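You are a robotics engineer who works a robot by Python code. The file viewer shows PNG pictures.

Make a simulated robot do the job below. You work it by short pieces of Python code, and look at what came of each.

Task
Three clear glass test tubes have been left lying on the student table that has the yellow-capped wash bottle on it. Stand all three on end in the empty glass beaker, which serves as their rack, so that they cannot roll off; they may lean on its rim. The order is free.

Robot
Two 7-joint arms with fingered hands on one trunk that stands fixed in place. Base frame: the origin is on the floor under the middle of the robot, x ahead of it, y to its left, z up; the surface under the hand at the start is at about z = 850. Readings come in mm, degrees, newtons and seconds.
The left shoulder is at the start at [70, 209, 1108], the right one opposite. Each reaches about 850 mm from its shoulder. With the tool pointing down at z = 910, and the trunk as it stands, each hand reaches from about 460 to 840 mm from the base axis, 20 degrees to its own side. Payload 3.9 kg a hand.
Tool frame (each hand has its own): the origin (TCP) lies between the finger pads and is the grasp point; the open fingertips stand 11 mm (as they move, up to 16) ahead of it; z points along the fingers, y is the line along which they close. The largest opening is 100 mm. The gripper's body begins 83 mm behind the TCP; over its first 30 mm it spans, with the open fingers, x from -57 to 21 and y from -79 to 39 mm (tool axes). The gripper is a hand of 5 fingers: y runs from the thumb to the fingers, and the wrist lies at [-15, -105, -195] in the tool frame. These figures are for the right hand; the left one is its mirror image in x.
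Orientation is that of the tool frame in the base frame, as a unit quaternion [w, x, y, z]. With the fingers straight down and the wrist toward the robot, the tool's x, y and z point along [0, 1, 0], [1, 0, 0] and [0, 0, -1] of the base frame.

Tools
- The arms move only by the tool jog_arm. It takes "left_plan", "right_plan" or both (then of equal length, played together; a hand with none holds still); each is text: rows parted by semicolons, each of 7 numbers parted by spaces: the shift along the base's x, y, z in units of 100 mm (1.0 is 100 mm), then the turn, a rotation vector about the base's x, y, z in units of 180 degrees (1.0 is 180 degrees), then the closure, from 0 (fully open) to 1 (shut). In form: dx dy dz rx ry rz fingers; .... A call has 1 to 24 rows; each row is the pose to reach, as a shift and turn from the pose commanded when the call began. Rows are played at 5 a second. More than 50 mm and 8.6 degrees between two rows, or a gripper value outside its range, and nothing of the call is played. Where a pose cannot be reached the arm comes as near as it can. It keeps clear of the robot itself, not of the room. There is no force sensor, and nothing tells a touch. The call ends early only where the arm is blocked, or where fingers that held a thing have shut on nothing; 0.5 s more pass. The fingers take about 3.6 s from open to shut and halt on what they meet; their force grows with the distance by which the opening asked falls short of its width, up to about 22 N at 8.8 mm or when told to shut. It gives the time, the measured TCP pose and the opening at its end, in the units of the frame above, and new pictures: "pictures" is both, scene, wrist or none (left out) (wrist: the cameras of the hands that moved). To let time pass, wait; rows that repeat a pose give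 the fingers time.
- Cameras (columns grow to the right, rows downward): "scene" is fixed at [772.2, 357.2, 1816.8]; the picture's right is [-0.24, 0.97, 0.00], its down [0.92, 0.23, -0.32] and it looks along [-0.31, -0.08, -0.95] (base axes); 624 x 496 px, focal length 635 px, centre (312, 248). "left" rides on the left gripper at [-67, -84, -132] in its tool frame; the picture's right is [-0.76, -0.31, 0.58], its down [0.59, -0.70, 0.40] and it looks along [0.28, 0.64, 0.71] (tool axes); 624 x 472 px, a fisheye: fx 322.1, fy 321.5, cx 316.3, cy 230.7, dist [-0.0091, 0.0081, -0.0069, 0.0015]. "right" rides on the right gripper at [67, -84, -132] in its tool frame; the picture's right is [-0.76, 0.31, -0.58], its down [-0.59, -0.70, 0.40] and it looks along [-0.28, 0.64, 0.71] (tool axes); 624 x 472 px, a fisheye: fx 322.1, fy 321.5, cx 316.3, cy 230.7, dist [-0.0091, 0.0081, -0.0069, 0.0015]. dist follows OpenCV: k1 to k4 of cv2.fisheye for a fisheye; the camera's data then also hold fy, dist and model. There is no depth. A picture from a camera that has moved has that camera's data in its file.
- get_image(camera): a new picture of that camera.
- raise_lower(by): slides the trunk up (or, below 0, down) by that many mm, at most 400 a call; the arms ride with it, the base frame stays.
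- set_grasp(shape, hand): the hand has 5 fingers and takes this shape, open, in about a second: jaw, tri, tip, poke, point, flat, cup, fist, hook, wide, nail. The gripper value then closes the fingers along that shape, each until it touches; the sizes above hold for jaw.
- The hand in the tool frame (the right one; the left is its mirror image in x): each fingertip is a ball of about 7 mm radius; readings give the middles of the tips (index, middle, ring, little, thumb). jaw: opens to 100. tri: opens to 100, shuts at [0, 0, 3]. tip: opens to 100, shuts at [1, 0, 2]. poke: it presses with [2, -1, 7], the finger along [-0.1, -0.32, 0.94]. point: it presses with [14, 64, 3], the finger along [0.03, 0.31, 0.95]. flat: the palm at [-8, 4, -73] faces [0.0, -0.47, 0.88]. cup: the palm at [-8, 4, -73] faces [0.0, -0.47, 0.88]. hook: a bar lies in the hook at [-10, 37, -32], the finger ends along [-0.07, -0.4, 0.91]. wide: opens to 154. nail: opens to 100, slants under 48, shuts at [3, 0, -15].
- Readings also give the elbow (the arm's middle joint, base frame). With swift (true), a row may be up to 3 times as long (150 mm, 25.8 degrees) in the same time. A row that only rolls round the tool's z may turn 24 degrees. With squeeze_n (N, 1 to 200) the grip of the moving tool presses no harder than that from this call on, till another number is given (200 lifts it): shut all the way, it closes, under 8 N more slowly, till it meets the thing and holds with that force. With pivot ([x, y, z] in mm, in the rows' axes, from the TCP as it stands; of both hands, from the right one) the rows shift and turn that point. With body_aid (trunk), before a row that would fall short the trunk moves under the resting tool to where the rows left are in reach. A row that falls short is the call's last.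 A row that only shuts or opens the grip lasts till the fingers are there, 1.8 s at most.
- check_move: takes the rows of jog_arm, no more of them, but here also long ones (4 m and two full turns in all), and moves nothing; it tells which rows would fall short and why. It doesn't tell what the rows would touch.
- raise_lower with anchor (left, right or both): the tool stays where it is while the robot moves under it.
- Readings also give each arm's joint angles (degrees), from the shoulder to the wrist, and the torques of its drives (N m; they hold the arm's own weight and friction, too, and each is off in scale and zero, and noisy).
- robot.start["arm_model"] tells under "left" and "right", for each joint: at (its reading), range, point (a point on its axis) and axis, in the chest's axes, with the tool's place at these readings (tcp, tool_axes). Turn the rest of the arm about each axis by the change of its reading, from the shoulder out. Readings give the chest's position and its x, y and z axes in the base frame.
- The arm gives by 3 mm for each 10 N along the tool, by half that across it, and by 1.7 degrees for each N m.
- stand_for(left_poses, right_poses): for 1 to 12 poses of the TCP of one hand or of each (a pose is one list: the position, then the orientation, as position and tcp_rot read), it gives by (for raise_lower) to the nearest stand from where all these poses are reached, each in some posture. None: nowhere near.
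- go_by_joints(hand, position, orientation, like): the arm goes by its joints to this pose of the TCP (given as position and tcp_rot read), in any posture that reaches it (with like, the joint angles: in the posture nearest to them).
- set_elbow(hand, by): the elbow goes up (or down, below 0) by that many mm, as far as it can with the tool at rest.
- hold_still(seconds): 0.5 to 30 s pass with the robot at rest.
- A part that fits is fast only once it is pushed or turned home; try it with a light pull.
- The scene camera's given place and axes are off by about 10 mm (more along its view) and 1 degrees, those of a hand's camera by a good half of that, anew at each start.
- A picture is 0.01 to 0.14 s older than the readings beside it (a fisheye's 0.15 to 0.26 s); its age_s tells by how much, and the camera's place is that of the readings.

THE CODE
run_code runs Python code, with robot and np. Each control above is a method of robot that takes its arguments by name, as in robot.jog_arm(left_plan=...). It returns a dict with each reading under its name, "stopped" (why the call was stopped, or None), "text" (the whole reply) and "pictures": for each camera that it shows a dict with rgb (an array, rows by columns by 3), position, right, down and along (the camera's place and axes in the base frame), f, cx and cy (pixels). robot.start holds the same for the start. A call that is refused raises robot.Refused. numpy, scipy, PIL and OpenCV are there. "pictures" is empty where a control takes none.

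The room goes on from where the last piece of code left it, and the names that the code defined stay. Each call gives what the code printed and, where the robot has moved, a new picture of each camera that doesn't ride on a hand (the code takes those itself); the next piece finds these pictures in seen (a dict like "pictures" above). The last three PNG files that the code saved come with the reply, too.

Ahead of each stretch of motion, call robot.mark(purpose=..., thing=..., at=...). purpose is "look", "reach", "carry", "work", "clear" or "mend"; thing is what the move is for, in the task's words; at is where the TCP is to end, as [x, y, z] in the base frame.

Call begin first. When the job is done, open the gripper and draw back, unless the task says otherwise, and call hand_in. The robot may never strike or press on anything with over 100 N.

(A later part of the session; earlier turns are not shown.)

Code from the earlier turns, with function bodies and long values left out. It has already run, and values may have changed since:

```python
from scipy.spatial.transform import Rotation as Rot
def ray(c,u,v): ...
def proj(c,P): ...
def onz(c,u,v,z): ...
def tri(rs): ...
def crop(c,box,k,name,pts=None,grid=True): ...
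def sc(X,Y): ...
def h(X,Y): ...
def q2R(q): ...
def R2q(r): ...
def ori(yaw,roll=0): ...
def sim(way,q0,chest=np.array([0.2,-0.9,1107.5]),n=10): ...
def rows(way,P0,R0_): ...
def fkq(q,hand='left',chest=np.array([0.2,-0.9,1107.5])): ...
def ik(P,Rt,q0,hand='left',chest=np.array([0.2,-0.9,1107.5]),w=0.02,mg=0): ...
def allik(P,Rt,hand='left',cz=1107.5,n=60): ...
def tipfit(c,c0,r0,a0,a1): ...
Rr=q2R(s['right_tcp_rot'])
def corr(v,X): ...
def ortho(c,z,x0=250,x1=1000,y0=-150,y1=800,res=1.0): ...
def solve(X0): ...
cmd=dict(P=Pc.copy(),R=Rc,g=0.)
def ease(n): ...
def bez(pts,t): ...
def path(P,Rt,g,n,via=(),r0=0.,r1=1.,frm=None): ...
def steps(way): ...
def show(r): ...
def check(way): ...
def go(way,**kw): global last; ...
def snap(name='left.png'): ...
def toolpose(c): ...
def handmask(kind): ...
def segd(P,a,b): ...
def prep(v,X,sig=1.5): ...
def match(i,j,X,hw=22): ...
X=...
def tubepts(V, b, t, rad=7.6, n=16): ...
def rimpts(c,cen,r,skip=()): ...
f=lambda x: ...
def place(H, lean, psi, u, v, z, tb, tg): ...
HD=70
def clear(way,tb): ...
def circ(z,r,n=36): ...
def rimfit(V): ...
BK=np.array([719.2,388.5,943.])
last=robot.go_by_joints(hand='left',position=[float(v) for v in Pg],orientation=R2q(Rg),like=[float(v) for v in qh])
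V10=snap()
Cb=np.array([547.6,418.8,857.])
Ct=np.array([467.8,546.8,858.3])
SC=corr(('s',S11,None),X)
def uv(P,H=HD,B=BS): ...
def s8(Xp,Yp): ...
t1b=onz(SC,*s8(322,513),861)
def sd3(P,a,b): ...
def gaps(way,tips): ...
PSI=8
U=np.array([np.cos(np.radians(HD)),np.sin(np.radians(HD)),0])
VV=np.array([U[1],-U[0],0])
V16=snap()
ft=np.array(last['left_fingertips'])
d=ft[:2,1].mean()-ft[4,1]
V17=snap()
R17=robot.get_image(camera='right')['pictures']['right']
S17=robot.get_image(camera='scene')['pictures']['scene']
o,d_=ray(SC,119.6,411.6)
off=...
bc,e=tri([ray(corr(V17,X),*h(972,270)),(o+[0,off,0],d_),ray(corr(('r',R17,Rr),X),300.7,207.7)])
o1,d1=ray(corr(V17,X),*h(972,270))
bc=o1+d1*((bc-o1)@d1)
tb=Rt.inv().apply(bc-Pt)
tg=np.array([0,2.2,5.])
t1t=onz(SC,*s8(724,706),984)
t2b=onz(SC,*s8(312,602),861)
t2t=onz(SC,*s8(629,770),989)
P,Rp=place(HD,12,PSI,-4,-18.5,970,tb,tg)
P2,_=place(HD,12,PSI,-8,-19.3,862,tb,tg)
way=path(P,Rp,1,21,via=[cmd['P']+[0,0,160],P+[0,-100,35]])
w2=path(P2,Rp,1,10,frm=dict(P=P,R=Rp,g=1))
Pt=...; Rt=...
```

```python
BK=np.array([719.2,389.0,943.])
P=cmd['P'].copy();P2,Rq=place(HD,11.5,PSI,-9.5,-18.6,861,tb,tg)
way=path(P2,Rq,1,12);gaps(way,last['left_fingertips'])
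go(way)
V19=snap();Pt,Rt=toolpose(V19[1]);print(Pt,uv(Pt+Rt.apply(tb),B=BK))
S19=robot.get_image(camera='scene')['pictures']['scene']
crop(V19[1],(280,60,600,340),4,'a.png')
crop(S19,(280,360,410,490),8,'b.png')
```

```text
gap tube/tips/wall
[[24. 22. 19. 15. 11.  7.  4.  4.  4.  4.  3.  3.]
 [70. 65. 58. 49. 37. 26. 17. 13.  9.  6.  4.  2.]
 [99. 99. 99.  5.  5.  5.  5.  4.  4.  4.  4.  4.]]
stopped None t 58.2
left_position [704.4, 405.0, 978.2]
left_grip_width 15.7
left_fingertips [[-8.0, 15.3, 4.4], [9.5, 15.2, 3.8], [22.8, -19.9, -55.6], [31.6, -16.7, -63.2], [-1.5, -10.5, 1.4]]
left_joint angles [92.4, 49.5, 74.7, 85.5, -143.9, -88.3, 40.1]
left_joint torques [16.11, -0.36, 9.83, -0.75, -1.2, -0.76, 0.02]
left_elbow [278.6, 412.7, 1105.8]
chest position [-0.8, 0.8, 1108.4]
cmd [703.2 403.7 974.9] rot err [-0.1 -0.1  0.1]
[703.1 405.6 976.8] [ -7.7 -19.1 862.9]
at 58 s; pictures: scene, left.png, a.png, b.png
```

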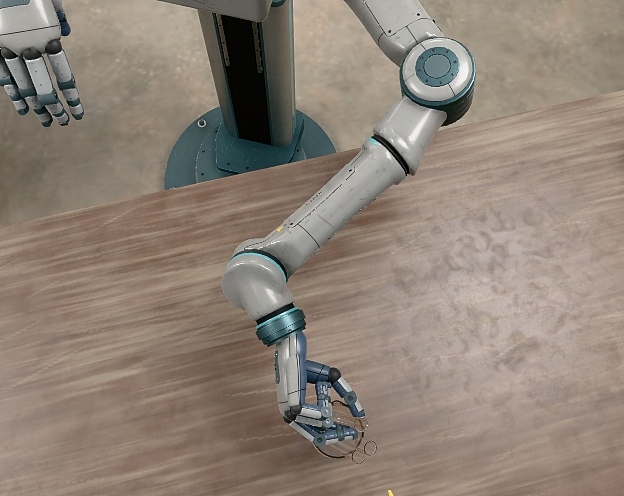

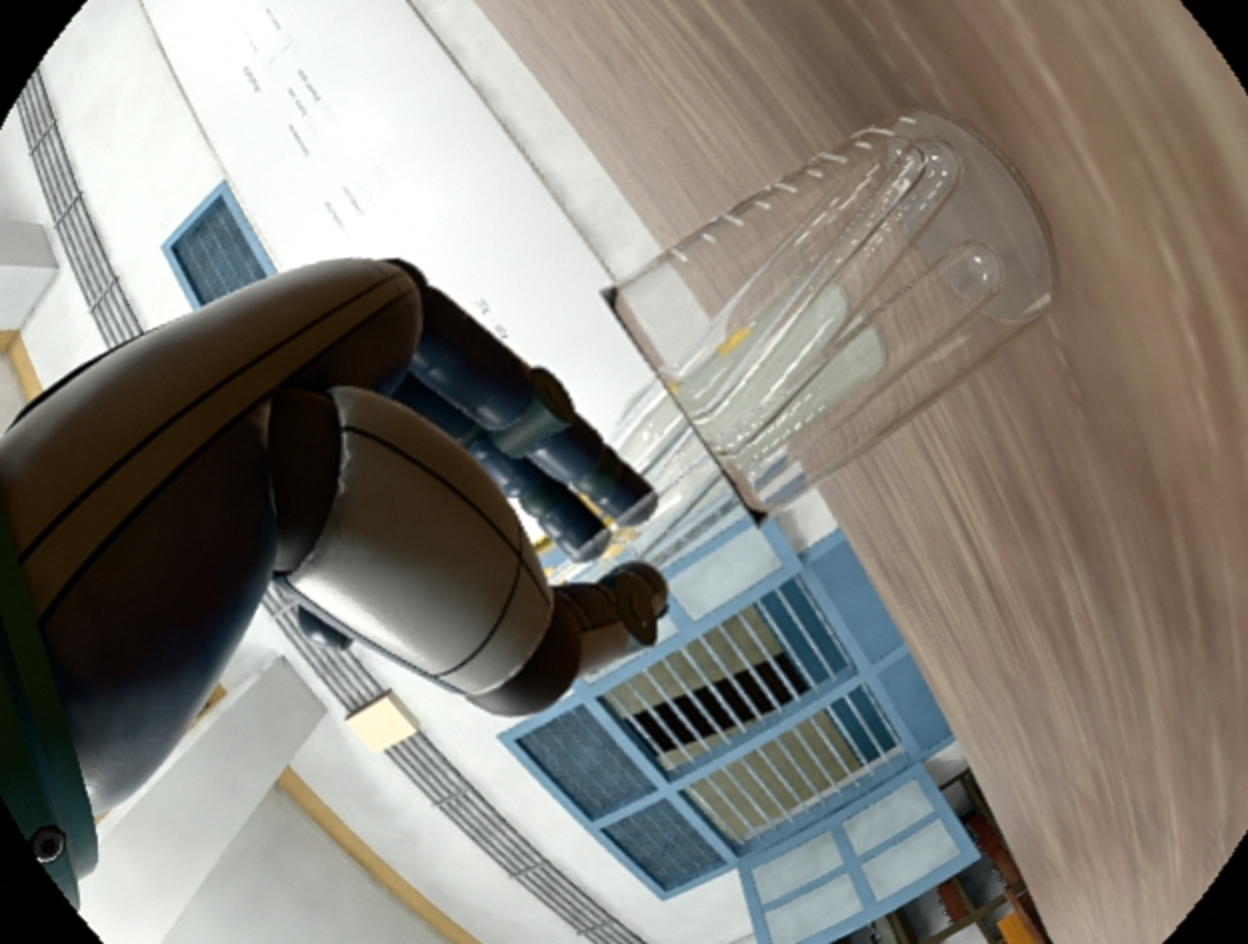

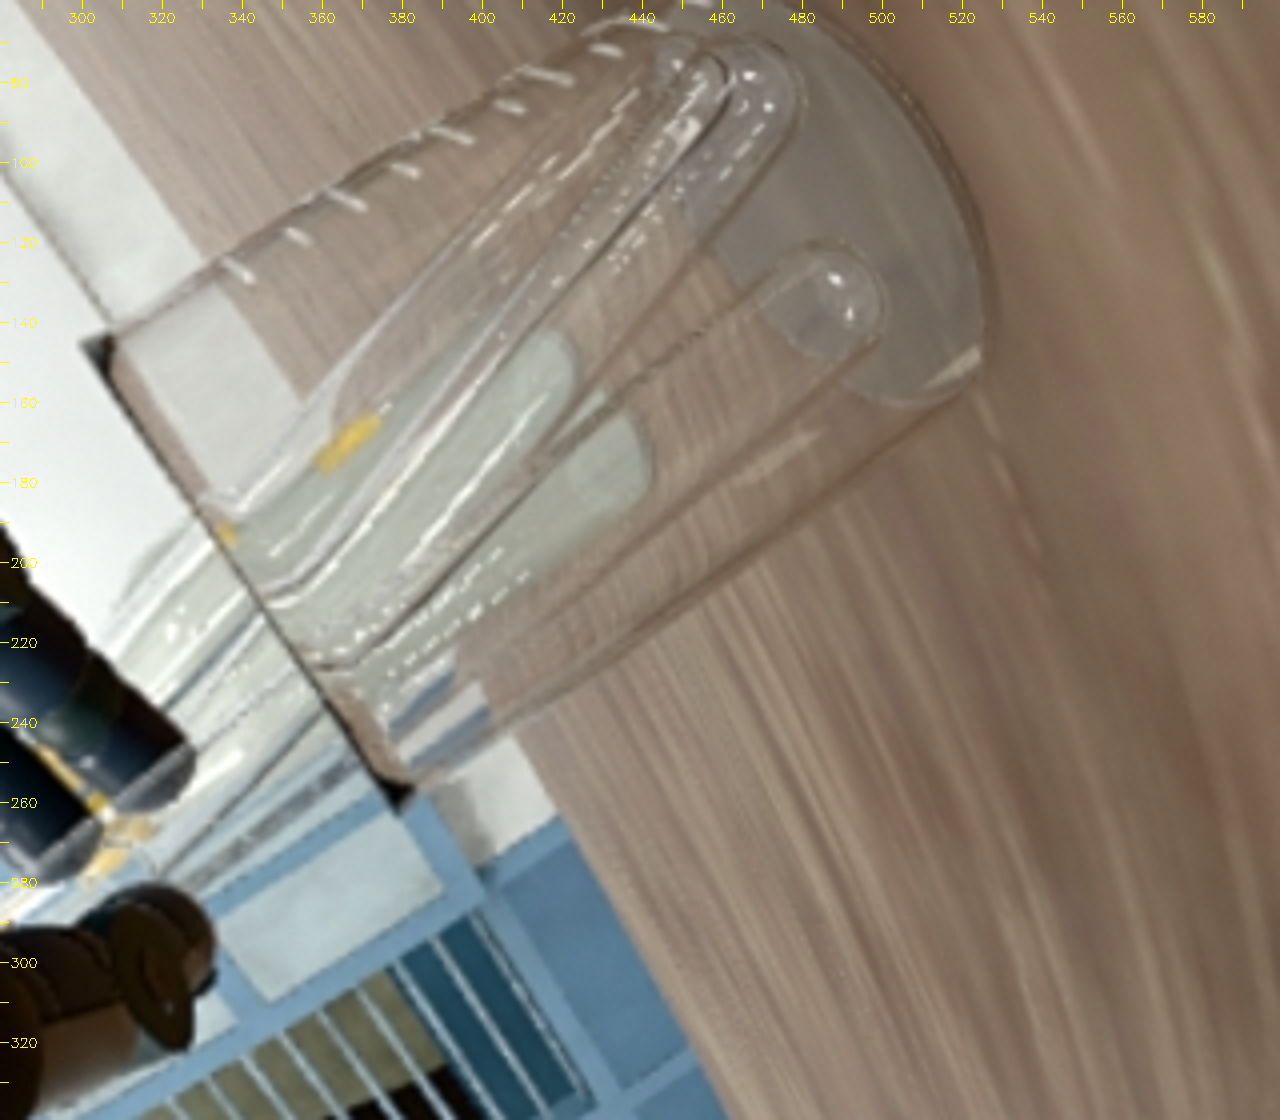

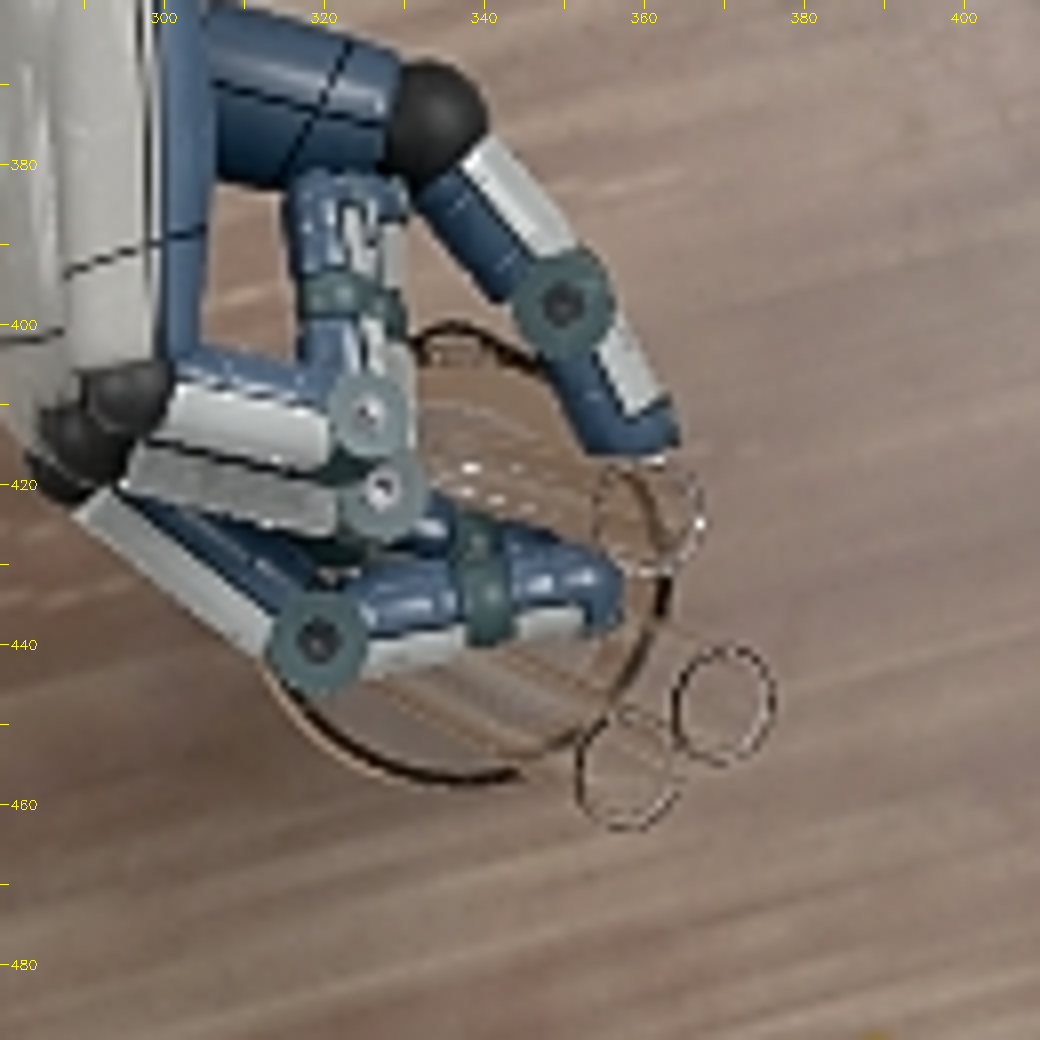

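```python
P=cmd['P'].copy();Rp=cmd['R'];B=P+Rp.apply(tb)
Rq=Rot.from_rotvec(-VV*np.radians(2.5))*Rp
Pq=B-3*U+[0,0,-1.2]-Rq.apply(tb)
go(path(Pq,Rq,1,2))
zt=Rq.apply([0,0,1]);Pe=np.array([640,300,1090.])
robot.mark(purpose='clear',thing='third test tube',at=[float(v) for v in Pe])
way=[(Pq,Rq,0.66)]+[(p_,r_,0.66 if i<4 else max(0,0.66-0.11*(i-3))) for i,(p_,r_,g) in enumerate(path(Pe,Rq,0.66,11,via=[Pq-75*zt+[0,0,8]],frm=dict(P=Pq,R=Rq,g=.66)))]
if check(way):
    go(way)
V20=snap();S20=robot.get_image(camera='scene')['pictures']['scene']
crop(S20,(280,360,410,490),8,'b.png')
crop(V20[1],(330,90,600,330),5,'a.png')
```

```text
stopped None t 58.9
left_position [703.9, 405.2, 974.5]
left_grip_width 15.7
left_fingertips [[-8.0, 15.3, 4.4], [9.5, 15.2, 3.8], [22.8, -19.9, -55.6], [31.6, -16.7, -63.2], [-1.5, -10.5, 1.4]]
left_joint angles [92.8, 49.9, 75.2, 85.5, -141.8, -87.1, 39.0]
left_joint torques [16.38, 0.21, 9.62, -1.05, -1.12, -0.62, 0.03]
left_elbow [277.2, 411.6, 1110.4]
chest position [0.3, -0.6, 1107.4]
cmd [703.8 405.5 972.8] rot err [-0.   0.2  0.1]
(np.float64(26.197595881762123), np.float64(1.386371644090467e-14))
every row is in reach
left fingertips at the last pose, as now bent (base frame): [[655.0, 299.0, 1080.0], [657.0, 302.0, 1097.0], [612.0, 257.0, 1126.0], [615.0, 250.0, 1136.0], [630.0, 303.0, 1090.0]]
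stopped None t 62.5
left_position [639.9, 300.1, 1089.8]
left_grip_width 99.7
left_fingertips [[-8.8, 54.5, 0.0], [7.6, 57.3, 3.6], [23.7, -18.2, -41.4], [33.4, -15.1, -48.8], [-0.2, -57.8, 2.7]]
left_joint angles [98.9, 47.0, 87.1, 102.4, -120.7, -118.3, 43.3]
left_joint torques [14.93, -0.47, 9.69, -0.87, -1.15, -0.97, 0.1]
left_elbow [284.0, 397.7, 1138.5]
chest position [-0.3, -0.1, 1106.4]
cmd [ 640.  300. 1090.] rot err [ 0.  0. -0.]
at 63 s; pictures: scene, left.png, b.png, a.png
```

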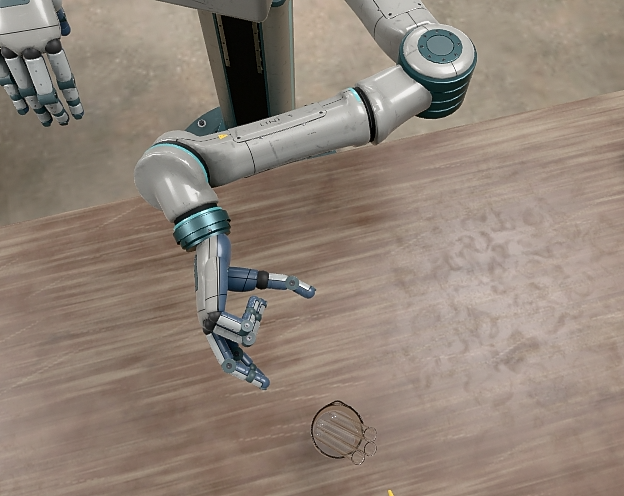

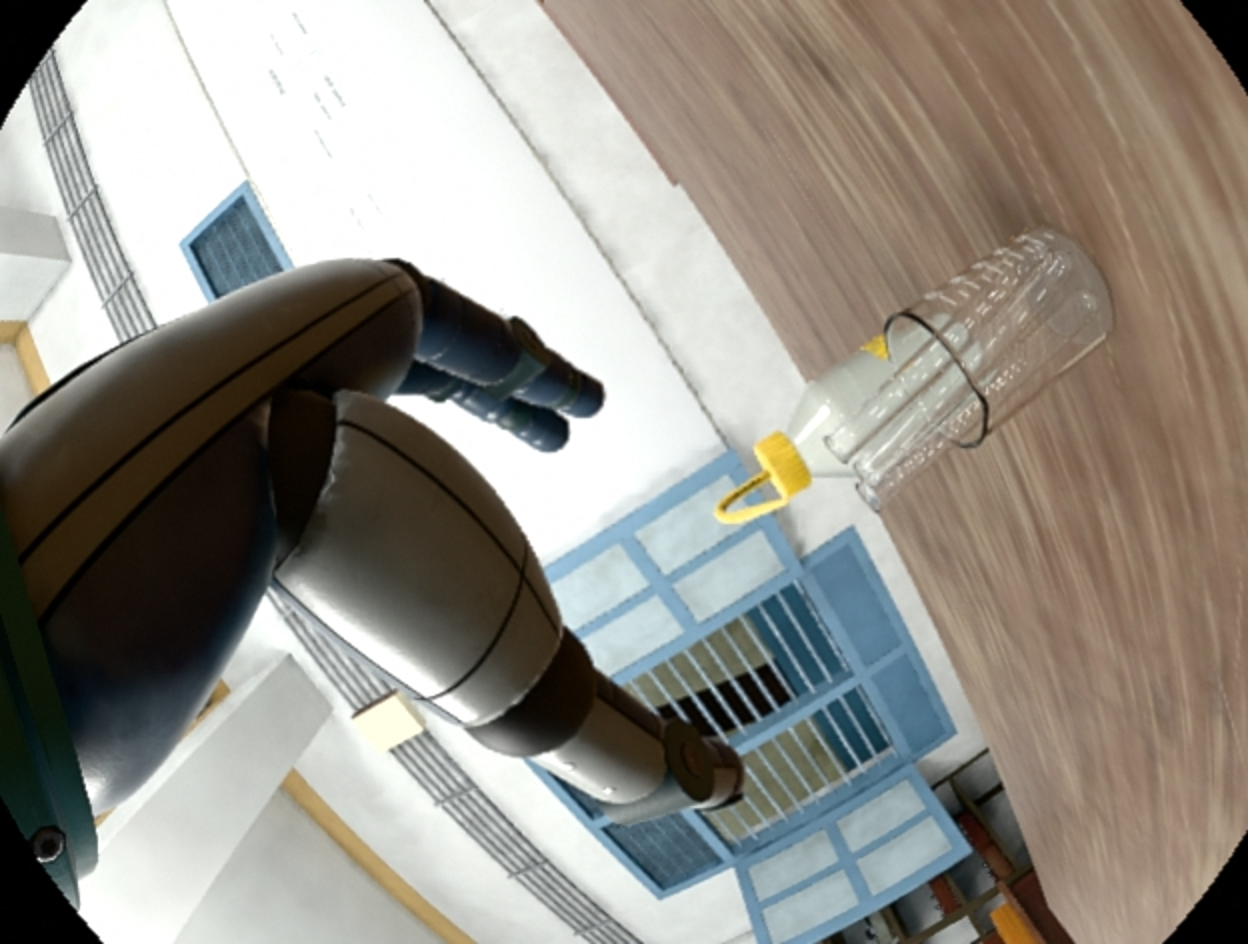

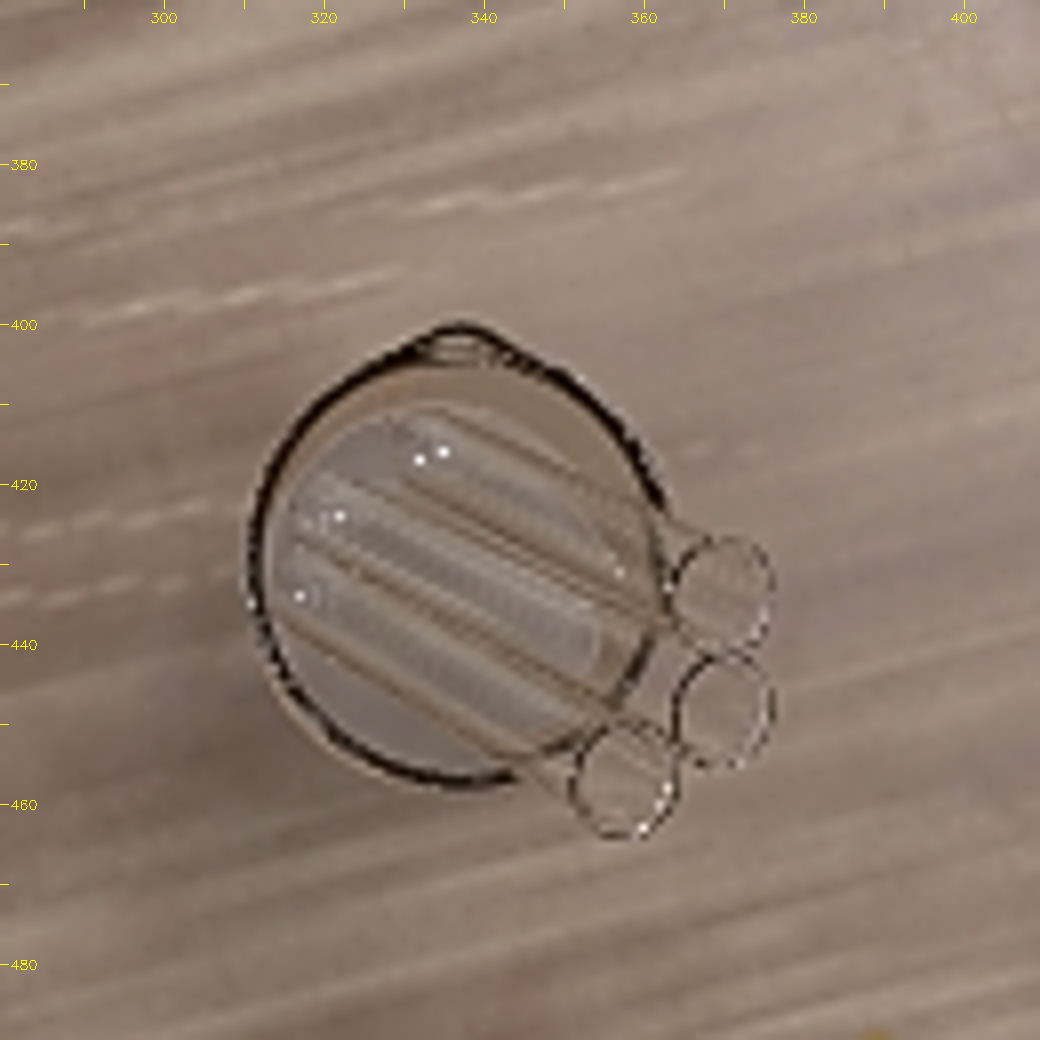

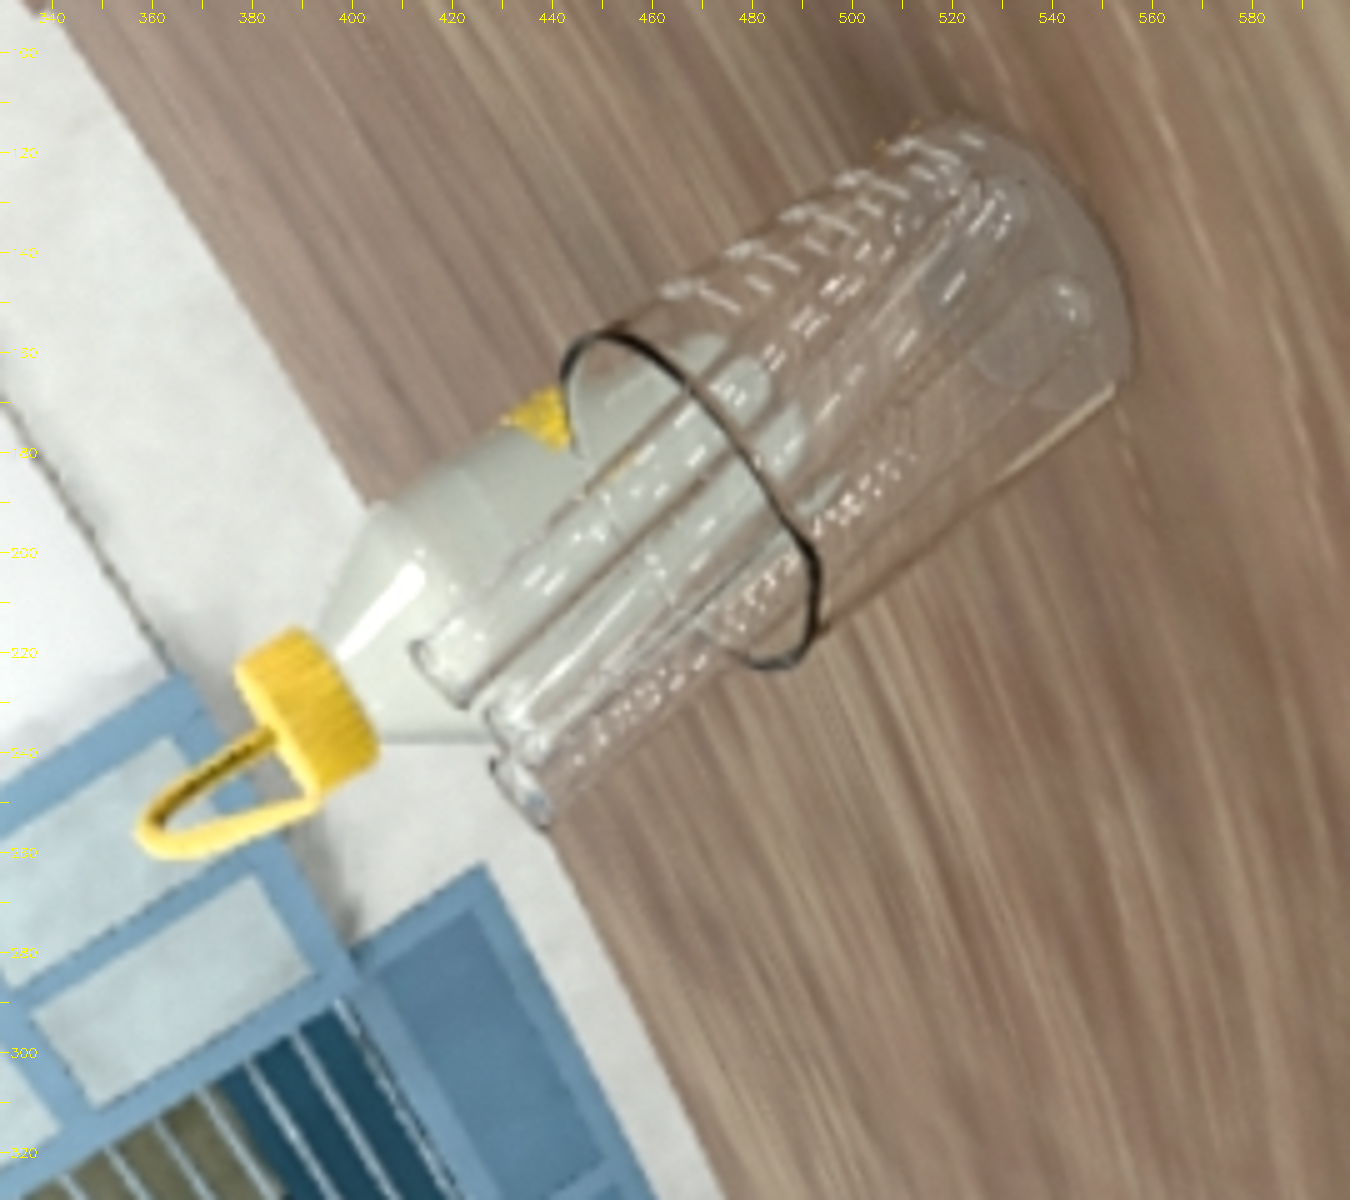

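Request:
hand_in()

```text
Handed in.
```

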